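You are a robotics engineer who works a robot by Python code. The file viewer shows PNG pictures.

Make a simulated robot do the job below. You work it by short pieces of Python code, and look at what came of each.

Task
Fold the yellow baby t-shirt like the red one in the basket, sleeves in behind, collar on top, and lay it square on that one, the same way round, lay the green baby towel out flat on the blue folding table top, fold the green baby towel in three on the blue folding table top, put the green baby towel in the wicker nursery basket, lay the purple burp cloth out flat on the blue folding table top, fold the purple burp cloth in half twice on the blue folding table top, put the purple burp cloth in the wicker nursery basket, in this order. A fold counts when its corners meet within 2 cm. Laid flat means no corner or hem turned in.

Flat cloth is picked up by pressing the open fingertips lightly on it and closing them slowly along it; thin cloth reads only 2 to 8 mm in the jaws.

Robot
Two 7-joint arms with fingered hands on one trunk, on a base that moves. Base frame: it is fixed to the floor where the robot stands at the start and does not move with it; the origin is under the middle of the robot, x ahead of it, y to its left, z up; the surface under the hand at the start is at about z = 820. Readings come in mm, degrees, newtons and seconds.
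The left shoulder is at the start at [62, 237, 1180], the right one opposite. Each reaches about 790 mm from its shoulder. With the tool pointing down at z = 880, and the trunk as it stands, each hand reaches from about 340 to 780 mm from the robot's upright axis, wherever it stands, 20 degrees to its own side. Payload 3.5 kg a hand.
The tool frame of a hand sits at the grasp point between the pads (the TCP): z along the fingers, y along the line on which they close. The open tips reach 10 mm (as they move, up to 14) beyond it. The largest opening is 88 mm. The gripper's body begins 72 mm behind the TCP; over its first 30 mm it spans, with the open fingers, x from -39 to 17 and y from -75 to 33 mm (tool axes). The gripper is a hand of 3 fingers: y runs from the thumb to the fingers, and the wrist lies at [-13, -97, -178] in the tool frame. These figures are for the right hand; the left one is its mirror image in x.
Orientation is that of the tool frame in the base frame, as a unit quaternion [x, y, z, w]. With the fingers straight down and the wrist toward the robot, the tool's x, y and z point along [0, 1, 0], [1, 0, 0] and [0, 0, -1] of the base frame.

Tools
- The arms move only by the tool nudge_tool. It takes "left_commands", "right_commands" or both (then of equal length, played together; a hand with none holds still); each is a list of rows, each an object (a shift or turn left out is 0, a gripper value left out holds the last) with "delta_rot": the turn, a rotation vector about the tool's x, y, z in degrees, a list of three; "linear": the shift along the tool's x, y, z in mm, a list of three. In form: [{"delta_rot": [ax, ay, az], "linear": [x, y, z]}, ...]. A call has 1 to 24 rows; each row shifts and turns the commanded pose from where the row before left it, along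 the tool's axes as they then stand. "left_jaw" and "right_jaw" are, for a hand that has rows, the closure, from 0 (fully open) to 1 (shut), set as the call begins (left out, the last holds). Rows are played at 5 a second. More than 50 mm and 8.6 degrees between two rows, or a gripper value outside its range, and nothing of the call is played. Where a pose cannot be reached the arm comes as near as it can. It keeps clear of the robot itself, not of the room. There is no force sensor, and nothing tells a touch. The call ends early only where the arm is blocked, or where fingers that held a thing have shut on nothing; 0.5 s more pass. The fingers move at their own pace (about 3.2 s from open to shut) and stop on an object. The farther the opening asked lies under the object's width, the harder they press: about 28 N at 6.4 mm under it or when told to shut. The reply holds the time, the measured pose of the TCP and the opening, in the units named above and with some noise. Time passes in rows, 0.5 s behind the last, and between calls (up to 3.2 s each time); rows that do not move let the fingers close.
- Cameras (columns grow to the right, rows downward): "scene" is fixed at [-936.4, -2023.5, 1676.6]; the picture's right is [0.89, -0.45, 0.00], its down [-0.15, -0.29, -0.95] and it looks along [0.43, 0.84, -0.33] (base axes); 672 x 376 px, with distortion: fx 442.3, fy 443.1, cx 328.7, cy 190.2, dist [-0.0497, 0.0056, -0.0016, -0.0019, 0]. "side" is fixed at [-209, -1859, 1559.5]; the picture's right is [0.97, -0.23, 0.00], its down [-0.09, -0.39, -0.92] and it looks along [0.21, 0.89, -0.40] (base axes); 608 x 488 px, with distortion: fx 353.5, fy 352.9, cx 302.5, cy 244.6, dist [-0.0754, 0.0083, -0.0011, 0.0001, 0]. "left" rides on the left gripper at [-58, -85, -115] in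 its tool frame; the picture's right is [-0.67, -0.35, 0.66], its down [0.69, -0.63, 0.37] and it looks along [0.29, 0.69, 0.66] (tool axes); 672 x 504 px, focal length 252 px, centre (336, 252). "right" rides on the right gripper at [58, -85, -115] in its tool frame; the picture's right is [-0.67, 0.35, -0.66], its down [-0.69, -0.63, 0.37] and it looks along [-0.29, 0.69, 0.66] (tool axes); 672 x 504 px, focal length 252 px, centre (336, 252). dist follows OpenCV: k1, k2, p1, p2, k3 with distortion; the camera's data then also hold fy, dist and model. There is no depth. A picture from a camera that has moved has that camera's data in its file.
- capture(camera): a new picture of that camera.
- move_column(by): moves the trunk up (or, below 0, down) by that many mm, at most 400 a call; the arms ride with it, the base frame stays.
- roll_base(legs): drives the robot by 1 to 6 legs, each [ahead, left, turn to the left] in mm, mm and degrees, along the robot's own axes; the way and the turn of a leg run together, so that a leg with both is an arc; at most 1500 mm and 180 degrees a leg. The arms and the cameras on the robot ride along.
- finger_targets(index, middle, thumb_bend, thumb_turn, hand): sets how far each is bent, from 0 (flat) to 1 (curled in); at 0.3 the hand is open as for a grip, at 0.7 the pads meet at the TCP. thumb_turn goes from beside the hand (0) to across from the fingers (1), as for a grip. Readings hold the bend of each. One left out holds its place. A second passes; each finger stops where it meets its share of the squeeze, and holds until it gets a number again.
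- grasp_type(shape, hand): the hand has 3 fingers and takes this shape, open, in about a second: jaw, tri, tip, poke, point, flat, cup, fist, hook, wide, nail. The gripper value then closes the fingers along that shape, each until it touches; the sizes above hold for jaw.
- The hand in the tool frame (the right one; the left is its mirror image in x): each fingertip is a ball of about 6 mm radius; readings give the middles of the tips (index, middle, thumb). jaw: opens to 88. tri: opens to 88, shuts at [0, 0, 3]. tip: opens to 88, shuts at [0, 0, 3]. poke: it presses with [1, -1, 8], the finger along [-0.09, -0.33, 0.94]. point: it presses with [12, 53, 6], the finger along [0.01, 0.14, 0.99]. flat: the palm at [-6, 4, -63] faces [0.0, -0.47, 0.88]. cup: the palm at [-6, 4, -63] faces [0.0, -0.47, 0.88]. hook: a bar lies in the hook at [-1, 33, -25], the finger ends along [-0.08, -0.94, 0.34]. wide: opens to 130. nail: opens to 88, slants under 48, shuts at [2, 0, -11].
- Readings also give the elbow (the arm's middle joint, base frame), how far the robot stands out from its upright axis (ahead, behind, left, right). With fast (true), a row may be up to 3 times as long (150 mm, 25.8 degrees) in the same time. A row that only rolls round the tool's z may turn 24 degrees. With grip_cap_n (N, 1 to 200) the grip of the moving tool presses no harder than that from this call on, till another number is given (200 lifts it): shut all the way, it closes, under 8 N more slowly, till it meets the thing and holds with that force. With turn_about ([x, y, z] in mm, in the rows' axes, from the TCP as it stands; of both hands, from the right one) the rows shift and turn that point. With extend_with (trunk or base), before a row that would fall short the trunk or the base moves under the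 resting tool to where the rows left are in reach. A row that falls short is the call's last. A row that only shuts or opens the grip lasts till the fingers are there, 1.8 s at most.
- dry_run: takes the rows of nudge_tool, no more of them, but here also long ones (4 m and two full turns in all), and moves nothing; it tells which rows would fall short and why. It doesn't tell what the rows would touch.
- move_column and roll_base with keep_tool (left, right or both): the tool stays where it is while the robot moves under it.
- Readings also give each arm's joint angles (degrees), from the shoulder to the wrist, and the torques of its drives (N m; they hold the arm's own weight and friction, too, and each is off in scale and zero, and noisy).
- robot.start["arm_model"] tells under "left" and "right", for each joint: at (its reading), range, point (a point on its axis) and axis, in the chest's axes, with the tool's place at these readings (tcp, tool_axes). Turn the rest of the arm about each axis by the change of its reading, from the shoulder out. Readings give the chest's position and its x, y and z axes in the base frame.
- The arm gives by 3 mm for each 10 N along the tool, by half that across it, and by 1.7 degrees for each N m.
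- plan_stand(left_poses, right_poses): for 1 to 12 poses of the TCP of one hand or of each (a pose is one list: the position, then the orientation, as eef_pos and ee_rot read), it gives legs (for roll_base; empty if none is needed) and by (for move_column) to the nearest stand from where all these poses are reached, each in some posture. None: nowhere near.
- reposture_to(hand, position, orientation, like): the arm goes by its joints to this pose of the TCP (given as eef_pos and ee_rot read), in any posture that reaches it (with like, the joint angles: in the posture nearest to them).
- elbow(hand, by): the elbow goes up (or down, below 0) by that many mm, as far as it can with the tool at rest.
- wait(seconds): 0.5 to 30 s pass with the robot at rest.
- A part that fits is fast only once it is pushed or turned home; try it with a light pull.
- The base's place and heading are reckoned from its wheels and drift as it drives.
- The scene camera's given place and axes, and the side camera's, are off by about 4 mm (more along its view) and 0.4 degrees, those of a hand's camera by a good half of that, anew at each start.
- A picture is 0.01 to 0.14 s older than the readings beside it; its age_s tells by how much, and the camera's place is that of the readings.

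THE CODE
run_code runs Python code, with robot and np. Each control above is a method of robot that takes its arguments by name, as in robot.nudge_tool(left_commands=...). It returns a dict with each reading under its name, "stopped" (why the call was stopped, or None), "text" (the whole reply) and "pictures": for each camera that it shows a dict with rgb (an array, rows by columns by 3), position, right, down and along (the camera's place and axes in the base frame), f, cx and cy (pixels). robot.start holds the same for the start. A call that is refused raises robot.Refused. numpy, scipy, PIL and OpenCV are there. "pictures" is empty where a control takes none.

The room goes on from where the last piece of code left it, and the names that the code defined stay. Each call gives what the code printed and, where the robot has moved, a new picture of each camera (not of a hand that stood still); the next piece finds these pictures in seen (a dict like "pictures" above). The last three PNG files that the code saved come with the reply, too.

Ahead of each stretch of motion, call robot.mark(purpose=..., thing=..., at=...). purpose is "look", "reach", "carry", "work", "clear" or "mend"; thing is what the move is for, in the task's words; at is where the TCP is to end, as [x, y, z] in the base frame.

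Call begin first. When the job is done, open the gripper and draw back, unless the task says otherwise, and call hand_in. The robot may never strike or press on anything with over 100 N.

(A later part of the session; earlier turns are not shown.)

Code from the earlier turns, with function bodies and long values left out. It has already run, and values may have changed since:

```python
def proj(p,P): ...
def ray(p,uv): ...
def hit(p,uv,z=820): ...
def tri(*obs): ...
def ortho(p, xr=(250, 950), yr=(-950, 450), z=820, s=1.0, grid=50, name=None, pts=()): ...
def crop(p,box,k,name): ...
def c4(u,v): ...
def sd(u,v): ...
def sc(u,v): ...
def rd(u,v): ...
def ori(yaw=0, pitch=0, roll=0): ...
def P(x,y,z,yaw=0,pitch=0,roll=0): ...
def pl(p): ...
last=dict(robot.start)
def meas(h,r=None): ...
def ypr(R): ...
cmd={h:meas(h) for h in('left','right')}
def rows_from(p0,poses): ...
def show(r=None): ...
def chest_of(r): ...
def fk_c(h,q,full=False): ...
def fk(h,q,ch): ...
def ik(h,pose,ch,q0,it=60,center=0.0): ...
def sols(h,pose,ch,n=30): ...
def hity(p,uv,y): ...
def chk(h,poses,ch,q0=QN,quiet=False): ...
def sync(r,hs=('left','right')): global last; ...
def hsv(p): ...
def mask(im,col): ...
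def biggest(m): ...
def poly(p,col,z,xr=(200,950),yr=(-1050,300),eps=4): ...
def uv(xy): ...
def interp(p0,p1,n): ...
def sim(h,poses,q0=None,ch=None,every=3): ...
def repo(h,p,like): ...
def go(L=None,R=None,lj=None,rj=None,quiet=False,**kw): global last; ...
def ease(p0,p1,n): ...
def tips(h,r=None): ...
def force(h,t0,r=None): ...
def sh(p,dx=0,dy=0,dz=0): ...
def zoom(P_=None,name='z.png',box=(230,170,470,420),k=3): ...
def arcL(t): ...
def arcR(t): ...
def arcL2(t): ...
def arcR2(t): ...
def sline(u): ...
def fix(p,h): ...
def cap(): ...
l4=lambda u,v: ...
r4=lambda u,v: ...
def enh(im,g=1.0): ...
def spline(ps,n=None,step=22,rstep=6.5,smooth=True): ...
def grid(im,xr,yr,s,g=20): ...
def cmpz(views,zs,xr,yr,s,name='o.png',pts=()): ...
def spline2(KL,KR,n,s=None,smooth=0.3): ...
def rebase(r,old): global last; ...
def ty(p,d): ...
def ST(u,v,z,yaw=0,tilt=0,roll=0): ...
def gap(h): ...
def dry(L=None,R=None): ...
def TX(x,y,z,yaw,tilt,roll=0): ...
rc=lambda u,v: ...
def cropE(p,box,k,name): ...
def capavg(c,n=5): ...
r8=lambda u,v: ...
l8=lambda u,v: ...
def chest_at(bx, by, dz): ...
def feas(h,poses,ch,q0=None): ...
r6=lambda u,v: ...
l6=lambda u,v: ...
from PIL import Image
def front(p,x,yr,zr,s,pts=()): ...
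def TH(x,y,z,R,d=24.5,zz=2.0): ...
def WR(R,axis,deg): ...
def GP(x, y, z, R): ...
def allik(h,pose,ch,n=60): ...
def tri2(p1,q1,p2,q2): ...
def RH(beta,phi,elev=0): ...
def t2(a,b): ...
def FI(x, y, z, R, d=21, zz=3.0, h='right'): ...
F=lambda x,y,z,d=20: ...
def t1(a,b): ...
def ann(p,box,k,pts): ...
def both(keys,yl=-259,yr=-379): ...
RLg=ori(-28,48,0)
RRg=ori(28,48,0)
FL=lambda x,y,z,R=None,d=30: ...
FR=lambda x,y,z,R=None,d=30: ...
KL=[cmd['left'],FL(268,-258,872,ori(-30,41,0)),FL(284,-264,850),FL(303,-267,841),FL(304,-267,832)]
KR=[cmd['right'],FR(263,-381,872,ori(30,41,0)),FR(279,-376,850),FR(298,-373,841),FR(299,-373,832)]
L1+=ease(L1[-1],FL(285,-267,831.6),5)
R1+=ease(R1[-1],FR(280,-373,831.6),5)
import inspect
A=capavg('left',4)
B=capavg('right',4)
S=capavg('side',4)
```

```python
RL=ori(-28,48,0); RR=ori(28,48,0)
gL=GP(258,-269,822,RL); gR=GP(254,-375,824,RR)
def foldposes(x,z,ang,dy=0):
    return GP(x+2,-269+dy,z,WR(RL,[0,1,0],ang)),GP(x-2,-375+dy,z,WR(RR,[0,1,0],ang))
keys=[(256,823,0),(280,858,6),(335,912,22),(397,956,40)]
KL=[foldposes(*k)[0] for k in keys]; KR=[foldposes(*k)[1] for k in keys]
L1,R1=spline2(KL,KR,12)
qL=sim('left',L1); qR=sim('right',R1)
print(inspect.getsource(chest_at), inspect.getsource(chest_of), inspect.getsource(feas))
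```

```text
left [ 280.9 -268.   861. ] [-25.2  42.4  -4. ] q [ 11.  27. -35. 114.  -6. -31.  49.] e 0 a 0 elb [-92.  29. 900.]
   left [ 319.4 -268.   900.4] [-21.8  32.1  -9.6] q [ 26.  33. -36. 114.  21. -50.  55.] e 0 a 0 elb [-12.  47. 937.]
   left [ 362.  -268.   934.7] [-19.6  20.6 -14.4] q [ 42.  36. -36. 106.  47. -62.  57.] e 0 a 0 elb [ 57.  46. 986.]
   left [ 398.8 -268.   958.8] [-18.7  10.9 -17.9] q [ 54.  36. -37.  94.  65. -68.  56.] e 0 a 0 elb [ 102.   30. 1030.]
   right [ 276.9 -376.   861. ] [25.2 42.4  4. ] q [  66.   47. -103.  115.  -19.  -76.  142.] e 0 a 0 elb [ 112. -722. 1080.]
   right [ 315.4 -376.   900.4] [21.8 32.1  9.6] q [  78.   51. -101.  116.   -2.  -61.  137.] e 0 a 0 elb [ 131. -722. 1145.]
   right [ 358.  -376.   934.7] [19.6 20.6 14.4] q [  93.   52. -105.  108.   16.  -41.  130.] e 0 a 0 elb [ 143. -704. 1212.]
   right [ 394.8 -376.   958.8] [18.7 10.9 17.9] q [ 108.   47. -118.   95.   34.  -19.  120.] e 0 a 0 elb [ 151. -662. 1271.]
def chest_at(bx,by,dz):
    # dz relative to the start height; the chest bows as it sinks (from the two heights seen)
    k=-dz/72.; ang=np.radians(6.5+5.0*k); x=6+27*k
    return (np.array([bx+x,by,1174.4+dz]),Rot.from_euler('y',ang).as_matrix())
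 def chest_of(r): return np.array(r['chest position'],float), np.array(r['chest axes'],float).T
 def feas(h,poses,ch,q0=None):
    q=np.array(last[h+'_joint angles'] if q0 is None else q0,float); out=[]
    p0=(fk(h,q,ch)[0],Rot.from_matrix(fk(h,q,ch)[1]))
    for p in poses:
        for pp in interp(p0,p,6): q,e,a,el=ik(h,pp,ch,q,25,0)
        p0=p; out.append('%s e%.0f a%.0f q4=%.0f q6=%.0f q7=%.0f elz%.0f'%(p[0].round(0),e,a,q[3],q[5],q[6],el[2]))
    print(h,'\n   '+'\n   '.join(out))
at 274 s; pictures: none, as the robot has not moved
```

```python
ch0=chest_of(last); print(ch0)
def chs(dx,dy=0,dz=0): return (ch0[0]+np.array([dx,dy,dz]),ch0[1])
for dxb in (130,160):
  for angE in (62,75):
    print('dx',dxb,'ang',angE)
    q1,q2=qL.copy(),qR.copy()
    for d in np.linspace(0,dxb,8):
        q1=ik('left',L1[-1],chs(d),q1,30,0)[0]; q2=ik('right',R1[-1],chs(d),q2,30,0)[0]
    keys2=[(397,956,40),(460,912,40+(angE-40)*.45),(515,862,40+(angE-40)*.85),(540,840,angE)]
    KL2=[foldposes(*k)[0] for k in keys2]; KR2=[foldposes(*k)[1] for k in keys2]
    L2,R2=spline2(KL2,KR2,12)
    sim('left',L2,q1,chs(dxb),6); sim('right',R2,q2,chs(dxb),6)
print([ (j['range']) for j in robot.start['arm_model']['right']['joints']] if 'joints' in robot.start['arm_model']['right'] else robot.start['arm_model']['right'])
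```

```text
(array([-183.7, -332.1, 1176.8]), array([[ 1. , -0. ,  0.1],
       [ 0. ,  1. ,  0. ],
       [-0.1,  0. ,  1. ]]))
dx 130 ang 62
   left [ 474.1 -268.   905. ] [-18.3  -0.2 -21.6] q [ 49.  37. -39.  98.  71. -74.  62.] e 0 a 0 elb [ 213.   41. 1012.]
   left [ 542.8 -268.   842.7] [-18.6  -9.9 -24.9] q [ 58.  25. -40.  60.  83. -69.  39.] e 0 a 0 elb [ 252.  -29. 1026.]
   right [ 470.1 -376.   905. ] [18.3 -0.2 21.6] q [ 106.   45. -122.   99.   41.  -16.  119.] e 0 a 0 elb [ 286. -656. 1261.]
   right [ 538.8 -376.   842.7] [18.6 -9.9 24.9] q [ 104.   22. -145.   61.   26.   22.  137.] e 0 a 0 elb [ 308. -555. 1211.]
dx 130 ang 75
   left [ 474.4 -268.   904.9] [-18.4  -6.8 -23.8] q [ 52.  36. -40.  93.  80. -78.  62.] e 0 a 0 elb [ 225.   34. 1022.]
   left [ 543.4 -268.   842.4] [-19.8 -22.2 -29.3] q [ 67.  19. -39.  39.  96. -80.  36.] e 0 a 0 elb [ 276.  -72. 1056.]
   right [ 470.4 -376.   904.9] [18.4 -6.8 23.8] q [ 114.   37. -136.   93.   52.   -1.  114.] e 0 a 0 elb [ 289. -611. 1290.]
   right [ 539.4 -376.   842.4] [ 19.8 -22.2  29.3] q [  98.   17. -145.   41.    2.   48.  153.] e 0 a 0 elb [ 307. -541. 1171.]
dx 160 ang 62
   left [ 474.1 -268.   905. ] [-18.3  -0.2 -21.6] q [ 45.  39. -39. 105.  69. -76.  67.] e 0 a 0 elb [ 229.   53. 1005.]
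   left [ 542.8 -268.   842.7] [-18.6  -9.9 -24.9] q [ 54.  29. -41.  72.  81. -71.  47.] e 0 a 0 elb [ 266.   -5. 1013.]
   right [ 470.1 -376.   905. ] [18.3 -0.2 21.6] q [ 104.   48. -119.  106.   38.  -24.  123.] e 0 a 0 elb [ 310. -675. 1255.]
   right [ 538.8 -376.   842.7] [18.6 -9.9 24.9] q [ 107.   24. -145.   72.   44.   15.  122.] e 0 a 0 elb [ 336. -561. 1233.]
dx 160 ang 75
   left [ 474.4 -268.   904.9] [-18.4  -6.8 -23.8] q [ 49.  38. -40. 101.  78. -80.  67.] e 0 a 0 elb [ 241.   47. 1015.]
   left [ 543.4 -268.   842.4] [-19.8 -22.2 -29.3] q [ 60.  24. -40.  56.  95. -82.  46.] e 0 a 0 elb [ 289.  -36. 1034.]
   right [ 470.4 -376.   904.9] [18.4 -6.8 23.8] q [ 111.   43. -128.  102.   50.  -11.  116.] e 0 a 0 elb [ 314. -643. 1283.]
   right [ 539.4 -376.   842.4] [ 19.8 -22.2  29.3] q [ 103.   21. -145.   57.    9.   37.  152.] e 0 a 0 elb [ 338. -552. 1206.]
{'at': [33.96, 137.67, -27.48, 123.1, 129.6, -44.95, 33.77], 'range': [[-66.0, 170.0], [-23.0, 147.0], [-147.0, 147.0], [2.0, 144.0], [-164.0, 164.0], [-164.0, 164.0], [-172.0, 172.0]], 'point': [[37.1, -171.2, 1.2], [48.2, -237.6, 4.6], [22.5, -300.6, 64.0], [-9.9, -452.8, 209.1], [85.9, -450.9, 213.4], [272.0, -405.2, 181.1], [310.0, -405.3, 141.3]], 'axis': [[-0.0009, -0.9549, 0.297], [-0.8283, -0.1657, -0.5353], [-0.285, -0.6979, 0.6571], [-0.0459, 0.6947, 0.7179], [0.9577, 0.235, -0.1662], [0.6939, -0.7195, -0.0283], [0.69, -0.0012, -0.7238]], 'slides': [False, False, False, False, False, False, False], 'tcp': [388.8, -392.8, 15.6], 'tool_axes': [[-0.0006, 1.0, -0.0022], [0.9933, 0.0008, 0.1155], [0.1155, -0.0021, -0.9933]]}
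at 274 s; pictures: none, as the robot has not moved
```

```python
robot.mark(purpose='reach',thing='yellow baby t-shirt, both shoulder corners',at=[256,-268,824])
aL=sh(cmd['left'],0,-8,8); aR=sh(cmd['right'],0,7,8)
r=go(interp(cmd['left'],aL,2),interp(cmd['right'],aR,2),quiet=True)
r=go(interp(aL,gL,7)+[gL]*3,interp(aR,gR,7)+[gR]*3,lj=1.0,rj=1.0,grip_cap_n=14)
print(gap('left'),gap('right')); print(tips('left').round(0),tips('right').round(0))
A=capavg('left',3); B=capavg('right',3)
Image.fromarray(A['rgb']).resize((1344,1008),Image.LANCZOS).save('a.png')
Image.fromarray(B['rgb']).resize((1344,1008),Image.LANCZOS).save('b.png')
```

```text
t 276.8 stopped None base [-188.8, -333.4, 0.4] chest [-183.4, -332.1, 1176.2]
  left [ 256.5 -269.   823.4] [-28.   48.    0.2] err [ 0.5 -1.  -0.6] w 0.0 q [  0.  19. -31. 109. -23. -13.  42.] elb [-153.0, -7.0, 883.0]
  right [ 252.3 -375.7  825.6] [28.  48.1 -0.2] err [ 0.3  0.3 -0.4] w 0.0 q [  59.   43. -105.  111.  -28.  -84.  145.] elb [97.0, -714.0, 1038.0]
11.1 13.8
[[ 255. -278.  823.]
 [ 265. -261.  821.]
 [ 253. -268.  814.]] [[ 255. -367.  826.]
 [ 262. -381.  824.]
 [ 249. -378.  816.]]
at 277 s; pictures: scene, right, left, side, a.png, b.png
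```

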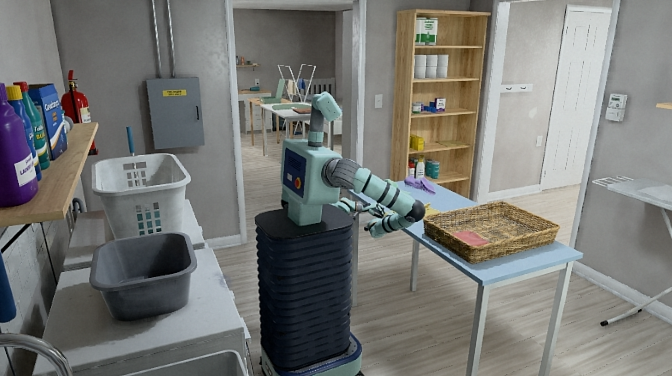

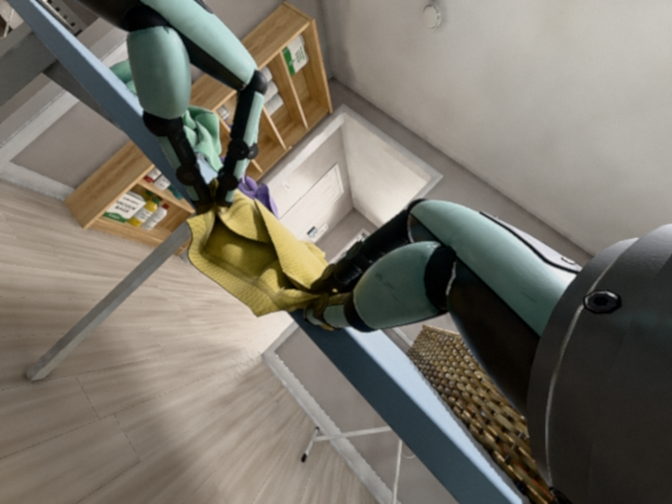

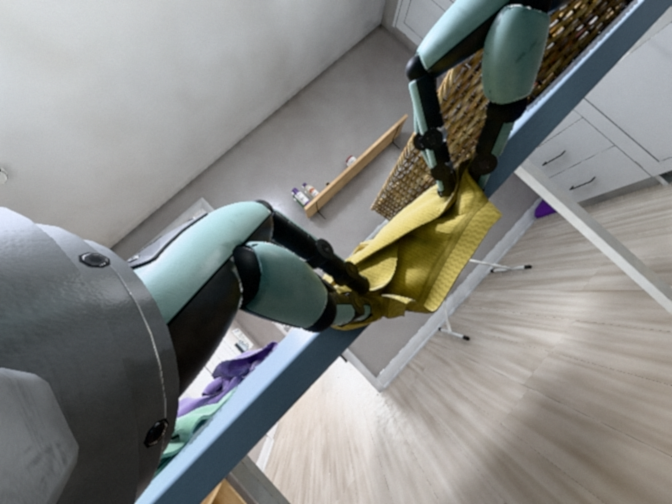

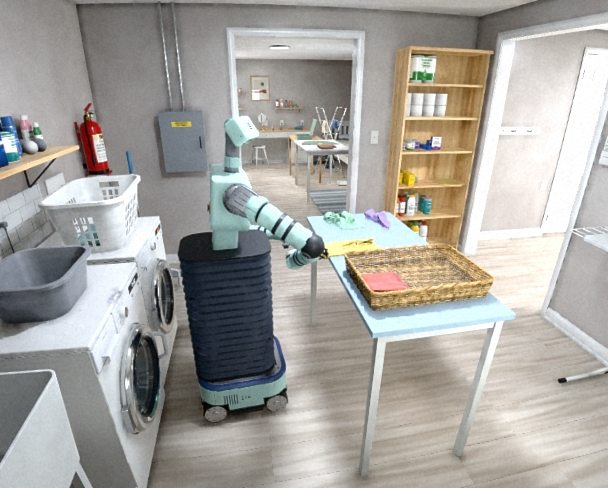

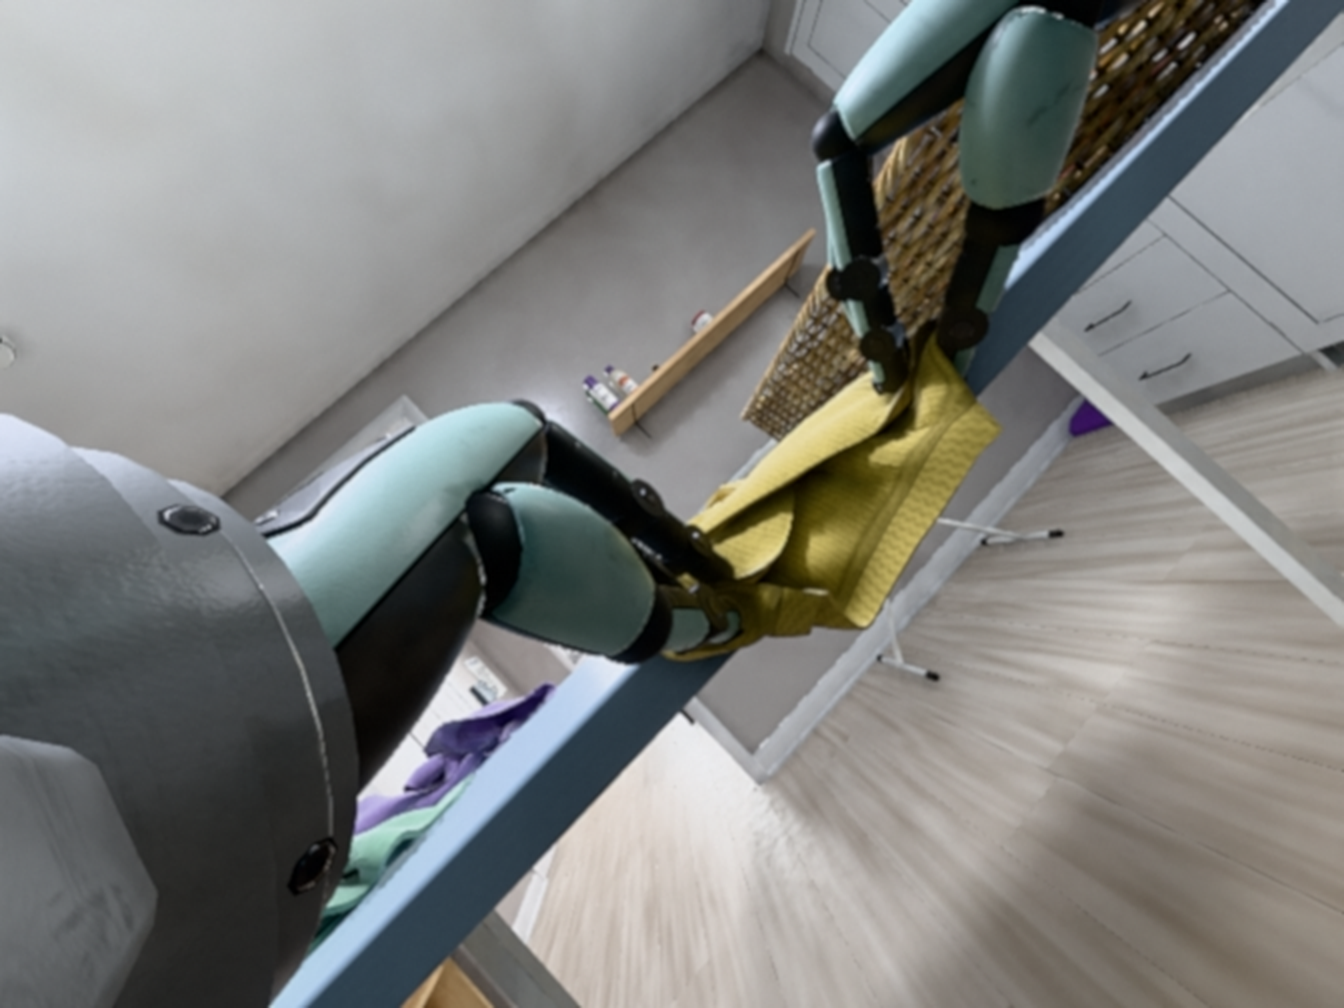

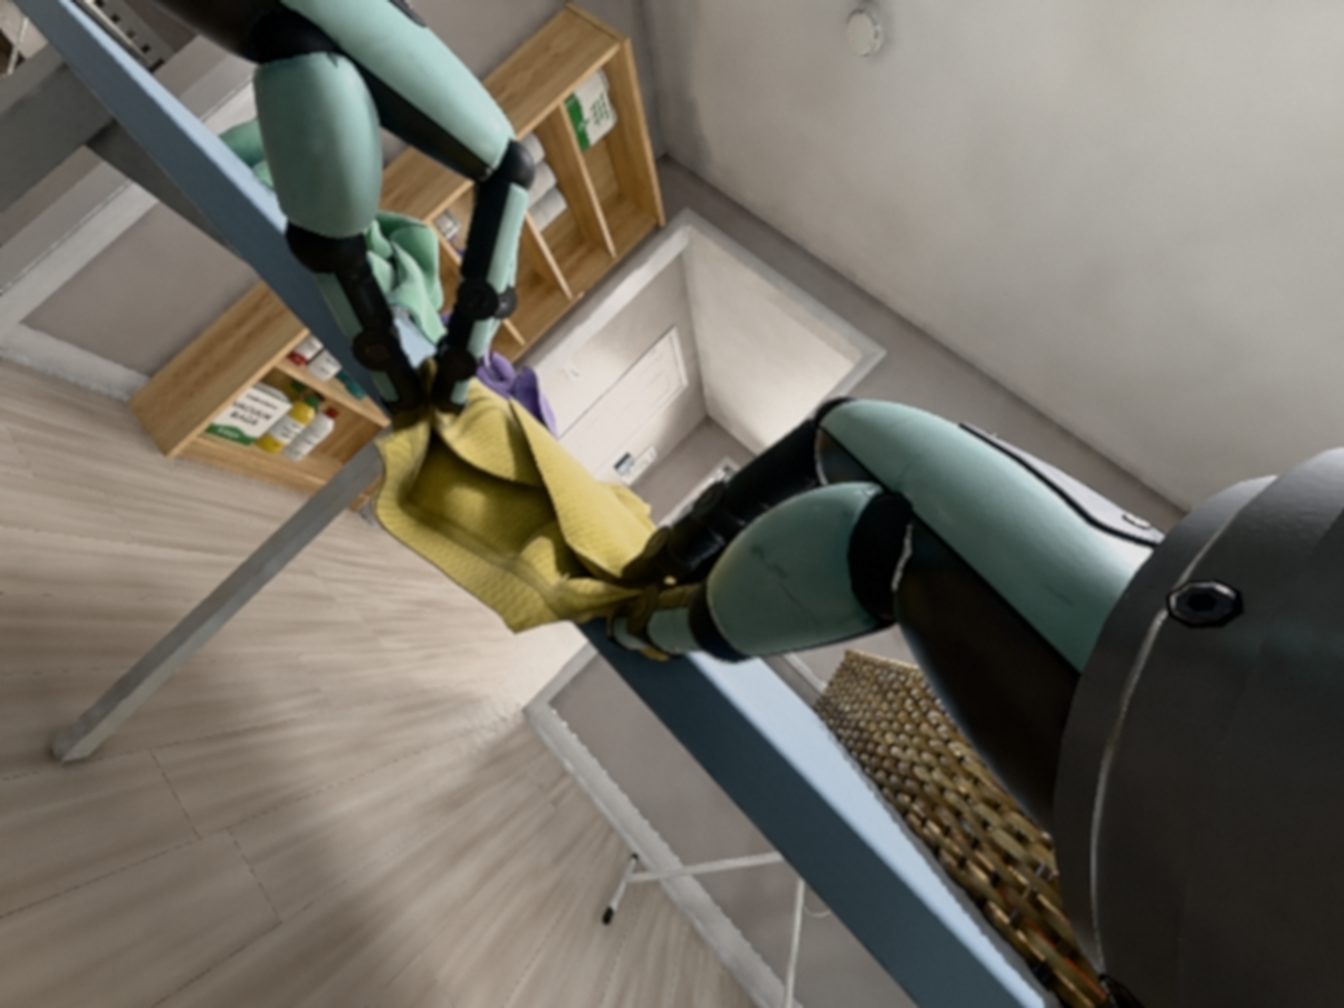

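```python
def foldposes(x,z,ang,sp=0,dy=0):
    return GP(x+2,-269+dy+sp,z,WR(RL,[0,1,0],ang)),GP(x-2,-375+dy-sp,z,WR(RR,[0,1,0],ang))
keys=[(268,848,3,1,0),(292,873,11,2,0),(341,916,25,3,1),(397,954,40,3,1)]
KL=[cmd['left']]+[foldposes(*k)[0] for k in keys]; KR=[cmd['right']]+[foldposes(*k)[1] for k in keys]
L1,R1=spline2(KL,KR,16)
dry(L1,R1)
robot.mark(purpose='work',thing='yellow baby t-shirt, fold the shoulders over onto the hem',at=[542,-266,842])
r=go(L1,R1)
print(gap('left'),gap('right'))
A=capavg('left',3); B=capavg('right',3); S=capavg('side',4)
Image.fromarray(A['rgb']).resize((1344,1008),Image.LANCZOS).save('a.png')
Image.fromarray(B['rgb']).resize((1344,1008),Image.LANCZOS).save('b.png')
cropE(S,(300,190,420,270),9,'s.png')
```

```text
every row is in reach
left fingertips at the last pose, as now bent (base frame): [[399.0, -271.0, 956.0], [402.0, -258.0, 950.0], [390.0, -264.0, 953.0]]
right fingertips at the last pose, as now bent (base frame): [[396.0, -371.0, 955.0], [399.0, -379.0, 951.0], [386.0, -378.0, 950.0]]
t 283.8 stopped None base [-188.8, -333.4, 0.4] chest [-181.9, -331.8, 1177.7]
  left [ 398.5 -264.2  957.1] [-18.4  11.2 -18. ] err [-0.3 -0.2  0.3] w 0.0 q [ 52.  36. -36.  95.  65. -68.  56.] elb [98.0, 34.0, 1028.0]
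  right [ 395.  -377.7  957.1] [18.5 10.7 17.6] err [0.2 0.3 0.3] w 0.0 q [ 107.   47. -118.   96.   36.  -21.  119.] elb [151.0, -666.0, 1272.0]
9.5 11.4
at 284 s; pictures: scene, right, left, side, a.png, b.png, s.png
```

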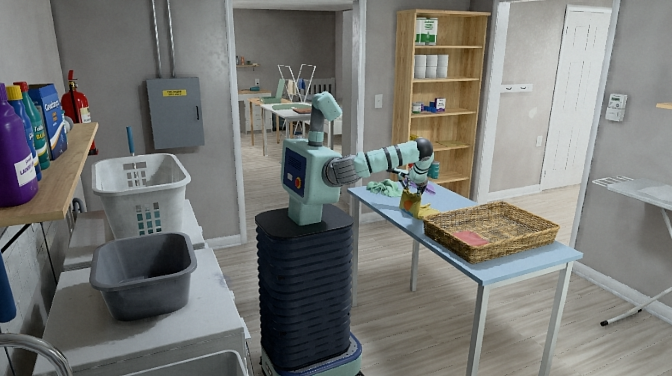

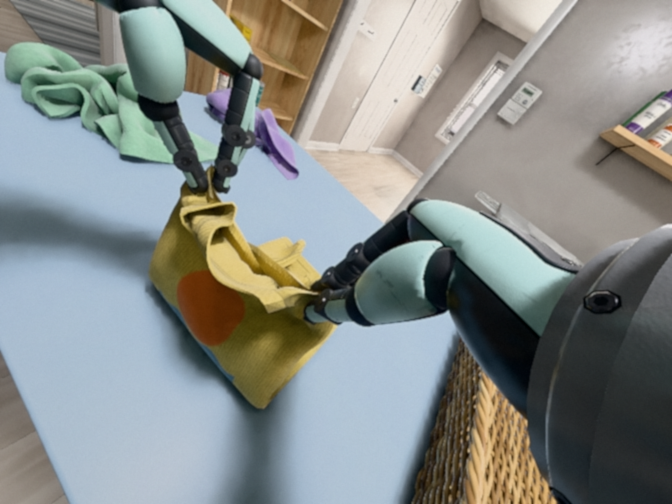

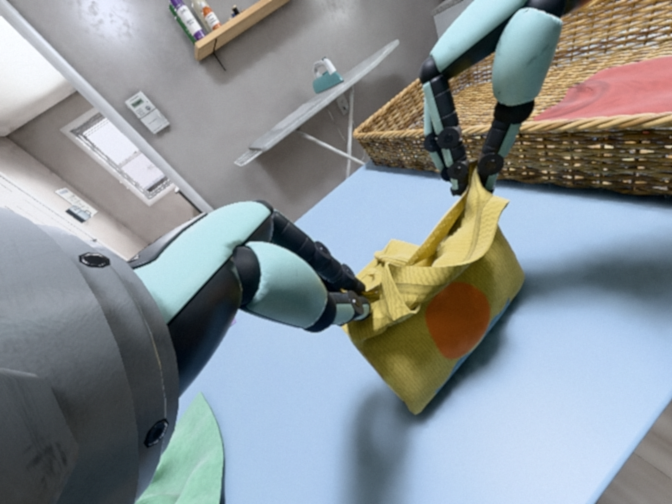

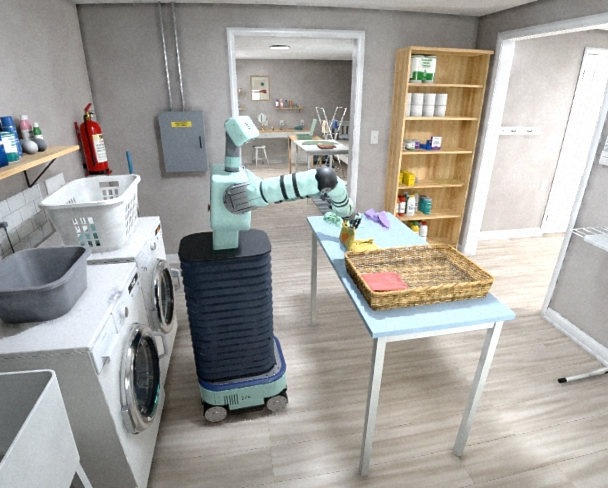

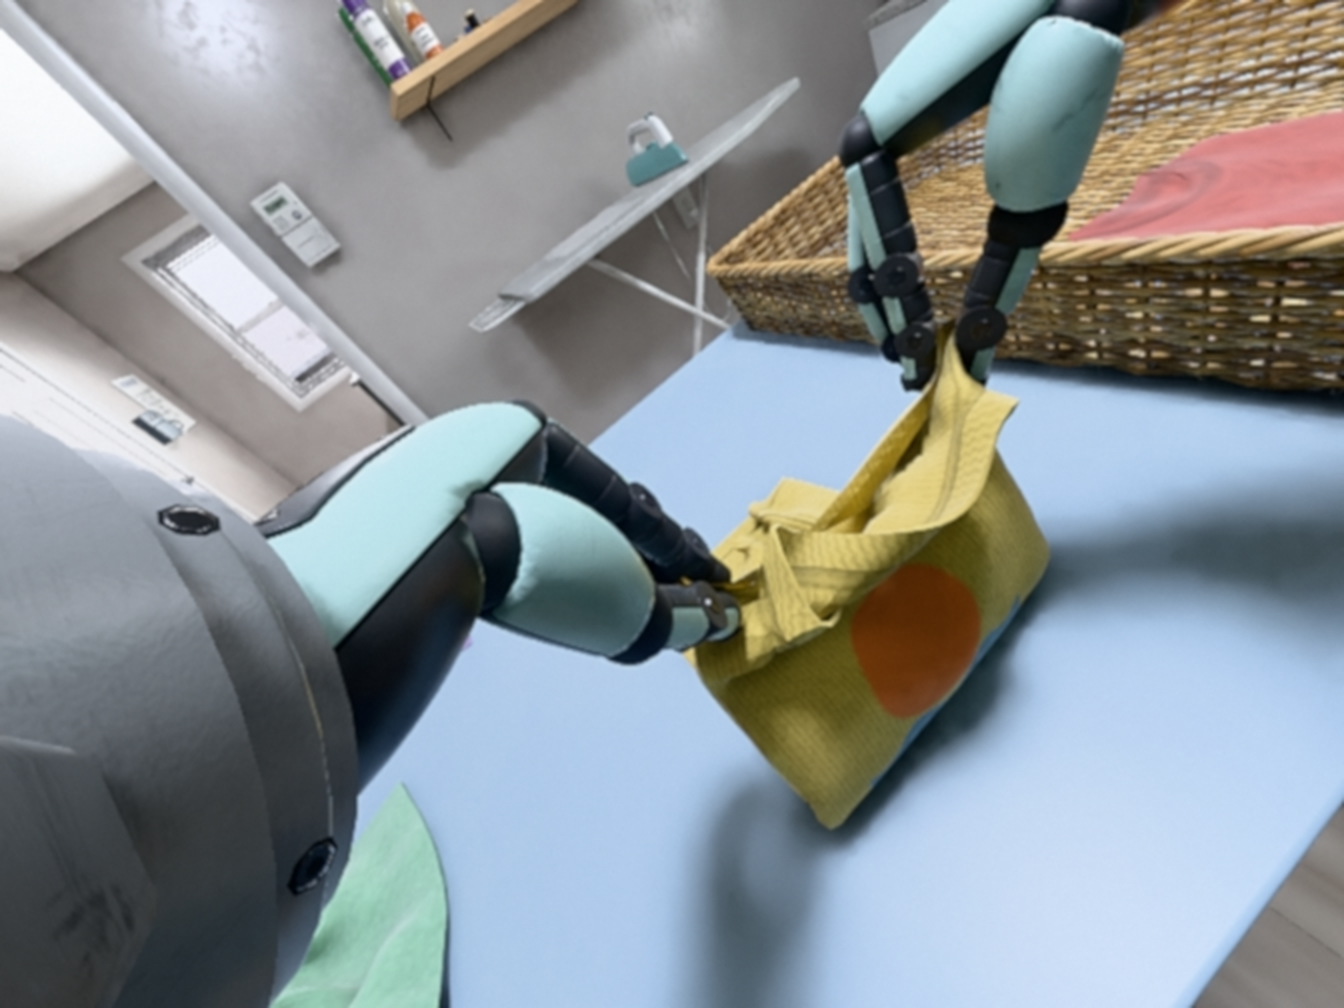

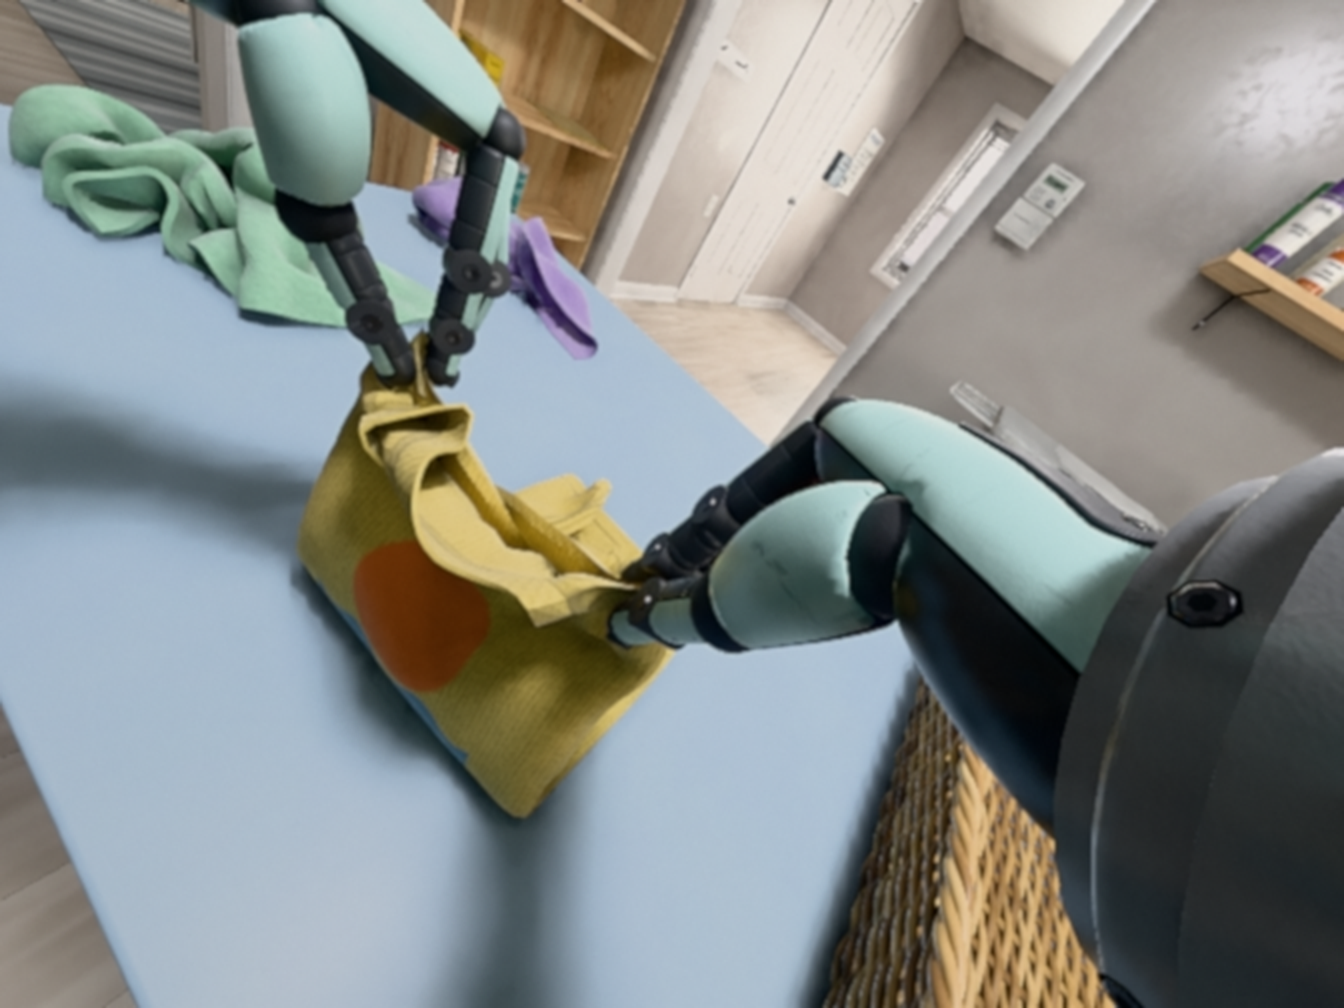

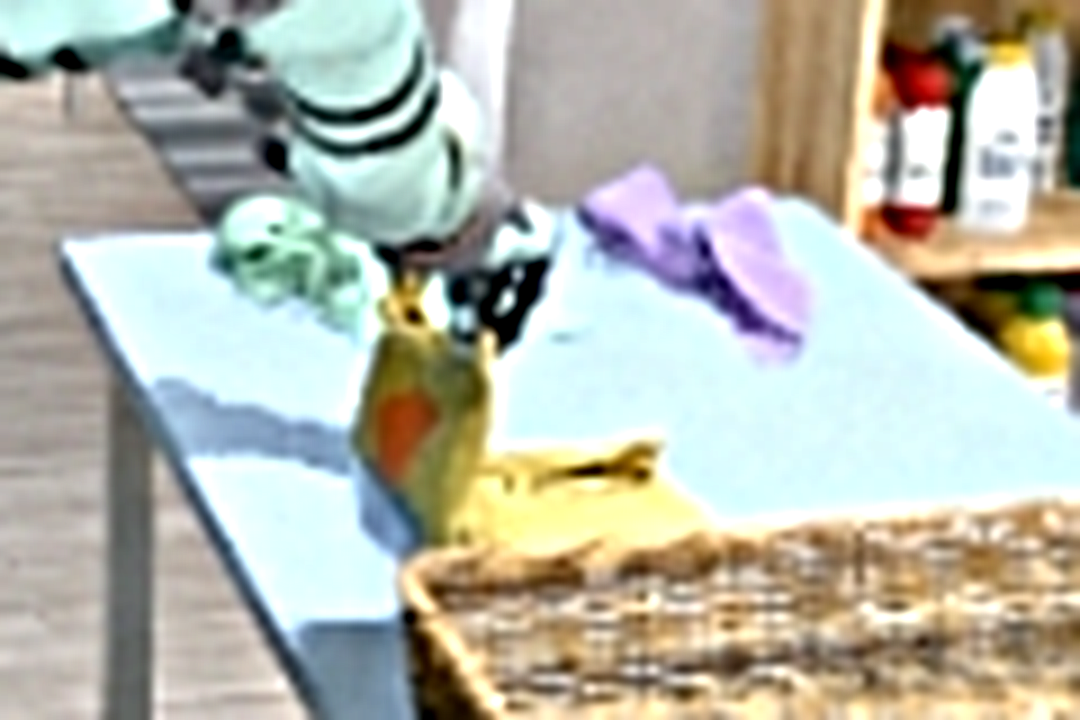

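```python
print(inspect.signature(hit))
print('foldL',t2((832,828),(300,555)),'foldR',t2((1048,552),(522,817)))
for z in (824,828,834):
    print(z,'hemR',hit(A,np.array([785,478])/2,z).round(0),'hemL',hit(B,np.array([572,475])/2,z).round(0),
      'fL',hit(A,np.array([832,828])/2,z).round(0),'fR',hit(B,np.array([522,817])/2,z).round(0))
print('seam tip',t2((752,508),(606,482)))
print('collarR tip',t2((1018,400),(535,625)),'collarL tip',t2((775,530),(468,408)))
print('sun top?',t2((915,565),(405,542)),'sun bottom',t2((905,716),(425,690)))
print('sh tipR',t2((945,322),(700,585)),'sh tipL',t2((682,580),(420,335)))
cropE(A,(320,190,540,420),5,'a.png'); cropE(B,(140,150,360,420),4,'b.png')
```

```text
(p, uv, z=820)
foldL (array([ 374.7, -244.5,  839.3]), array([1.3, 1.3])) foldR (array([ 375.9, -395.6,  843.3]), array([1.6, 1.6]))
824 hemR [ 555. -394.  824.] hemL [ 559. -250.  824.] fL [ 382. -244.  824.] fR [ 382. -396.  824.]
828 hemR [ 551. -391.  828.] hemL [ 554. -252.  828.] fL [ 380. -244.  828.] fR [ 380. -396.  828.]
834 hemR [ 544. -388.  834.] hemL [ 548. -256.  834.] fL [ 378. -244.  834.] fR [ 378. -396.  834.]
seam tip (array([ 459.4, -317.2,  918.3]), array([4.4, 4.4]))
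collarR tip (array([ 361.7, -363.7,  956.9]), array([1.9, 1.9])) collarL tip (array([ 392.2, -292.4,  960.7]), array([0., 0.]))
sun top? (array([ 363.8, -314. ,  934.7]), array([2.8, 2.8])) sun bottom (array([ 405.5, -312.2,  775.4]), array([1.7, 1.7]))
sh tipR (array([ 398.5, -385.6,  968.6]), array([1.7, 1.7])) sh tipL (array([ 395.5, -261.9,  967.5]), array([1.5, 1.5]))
at 284 s; pictures: a.png, b.png
```

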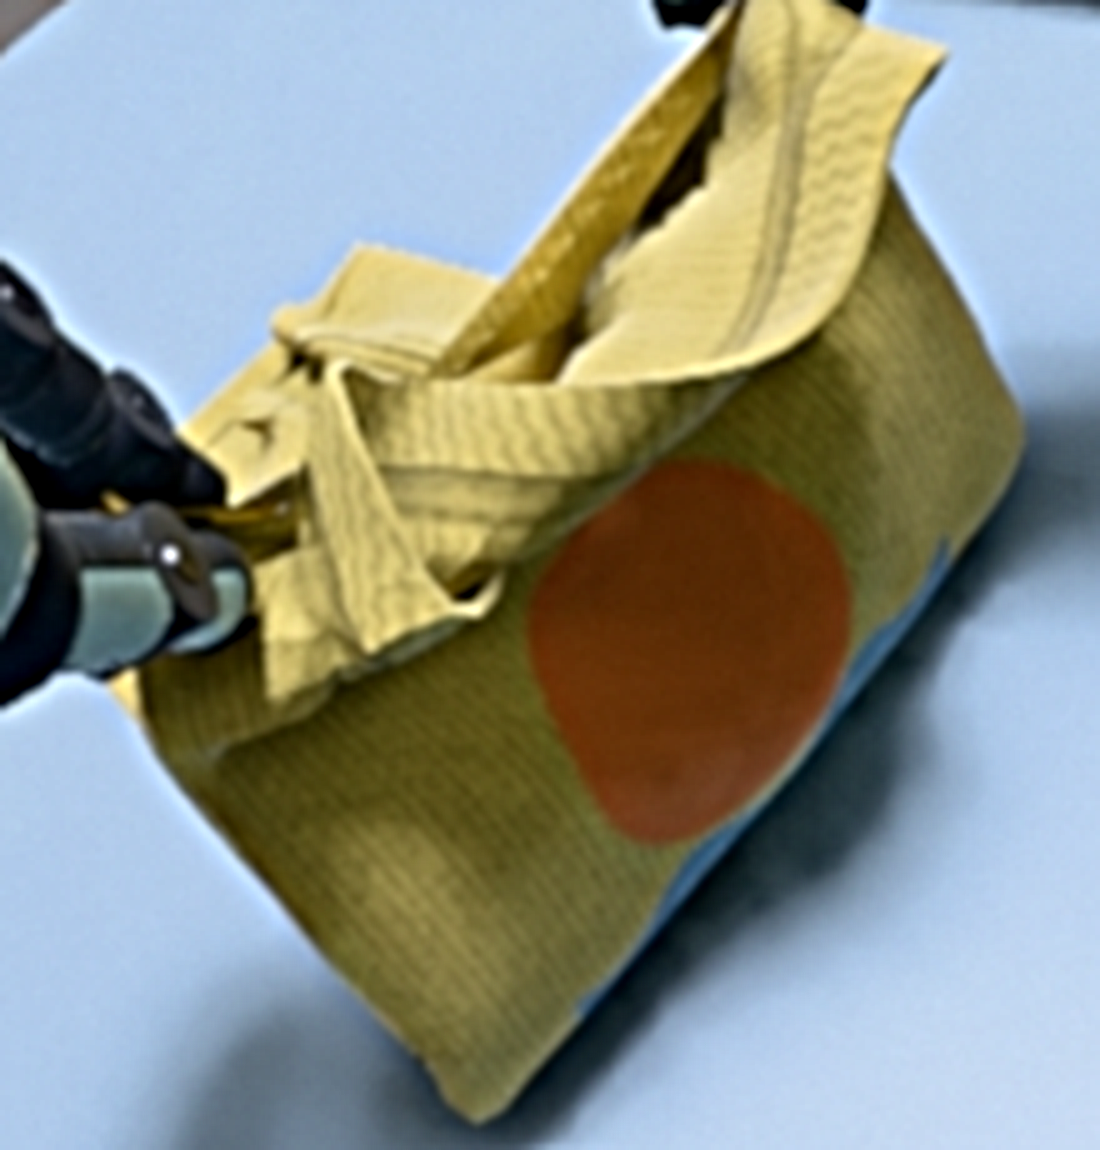

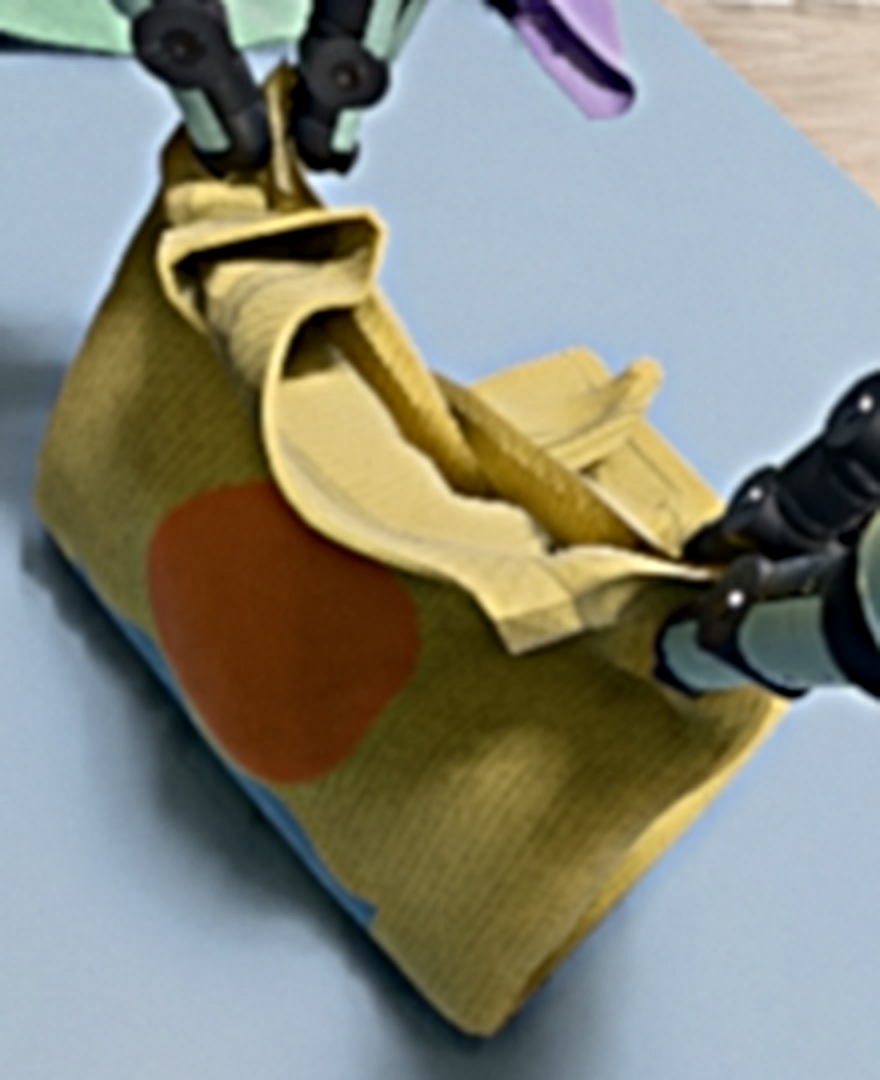

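```python
old=last
r=robot.roll_base(legs=[[145,0,0]],keep_tool='both'); print(r['stopped']); sync(r); show()
keys2=[(435,930,48,5,1),(480,891,58,7,1),(515,862,67,7,1)]
KL2=[cmd['left']]+[foldposes(*k)[0] for k in keys2]; KR2=[cmd['right']]+[foldposes(*k)[1] for k in keys2]
L2,R2=spline2(KL2,KR2,12)
sim('left',L2,every=6); sim('right',R2,every=6); dry(L2,R2)
```

```text
None
t 287.8 stopped None base [-43.1, -334.9, -0.1] chest [-38.8, -331.3, 1176.9]
  left [ 397.6 -266.3  957.1] [-18.6  11.2 -18. ] err [0. 0. 0.] w 0.0 q [ 39.  44. -37. 130.  58. -83.  80.] elb [184.0, 82.0, 1000.0]
  right [ 393.6 -379.6  956.3] [18.2 10.7 17.6] err [0. 0. 0.] w 0.0 q [ 102.   58. -111.  130.   31.  -52.  136.] elb [270.0, -721.0, 1261.0]
   left [ 459.9 -260.6  914. ] [-18.3  -1.3 -22. ] q [ 46.  40. -39. 106.  73. -77.  67.] e 0 a 0 elb [ 218.   59. 1013.]
   left [ 518.1 -260.   864.6] [-19.  -14.7 -26.5] q [ 56.  31. -41.  74.  88. -78.  51.] e 0 a 0 elb [ 258.    4. 1026.]
   right [ 455.9 -381.1  914.1] [18.3 -1.3 22. ] q [ 107.   49. -121.  106.   42.  -20.  120.] e 0 a 0 elb [ 292. -673. 1269.]
   right [ 514.1 -382.   864.6] [ 19.  -14.7  26.5] q [ 110.   26. -145.   74.   24.   21.  140.] e 0 a 0 elb [ 317. -568. 1250.]
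every row is in reach
left fingertips at the last pose, as now bent (base frame): [[518.0, -266.0, 864.0], [519.0, -254.0, 857.0], [509.0, -259.0, 865.0]]
right fingertips at the last pose, as now bent (base frame): [[514.0, -375.0, 862.0], [515.0, -384.0, 857.0], [504.0, -382.0, 863.0]]
at 288 s; pictures: scene, side
```

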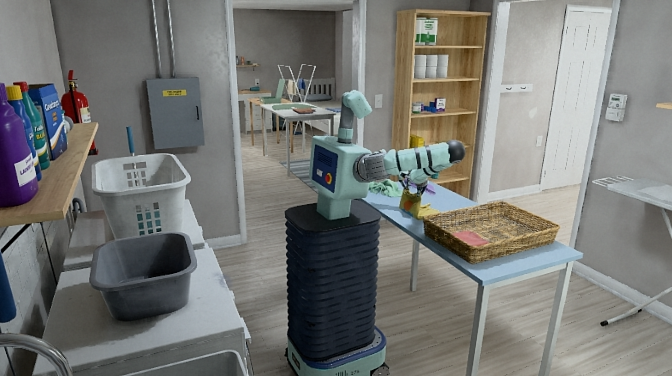

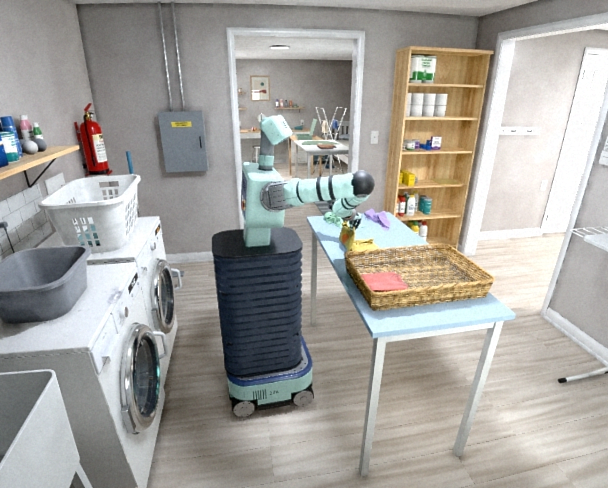

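```python
r=go(L2,R2)
print(gap('left'),gap('right'))
A=capavg('left',3); B=capavg('right',3); S=capavg('side',4)
Image.fromarray(A['rgb']).resize((1344,1008),Image.LANCZOS).save('a.png')
Image.fromarray(B['rgb']).resize((1344,1008),Image.LANCZOS).save('b.png')
cropE(S,(300,190,420,270),9,'s.png')
```

```text
t 290.9 stopped None base [-43.2, -334.9, -0.1] chest [-37.8, -331.0, 1176.8]
  left [ 518.1 -259.7  864.9] [-19.2 -14.7 -26.6] err [0.  0.3 0.3] w 0.0 q [ 55.  32. -41.  75.  88. -78.  52.] elb [256.0, 6.0, 1026.1]
  right [ 514.3 -382.   864.6] [ 18.7 -14.5  26.3] err [0.2 0.  0. ] w 0.0 q [ 111.   26. -146.   75.   29.   20.  138.] elb [315.0, -566.0, 1257.0]
9.5 11.4
at 291 s; pictures: scene, right, left, side, a.png, b.png, s.png
```

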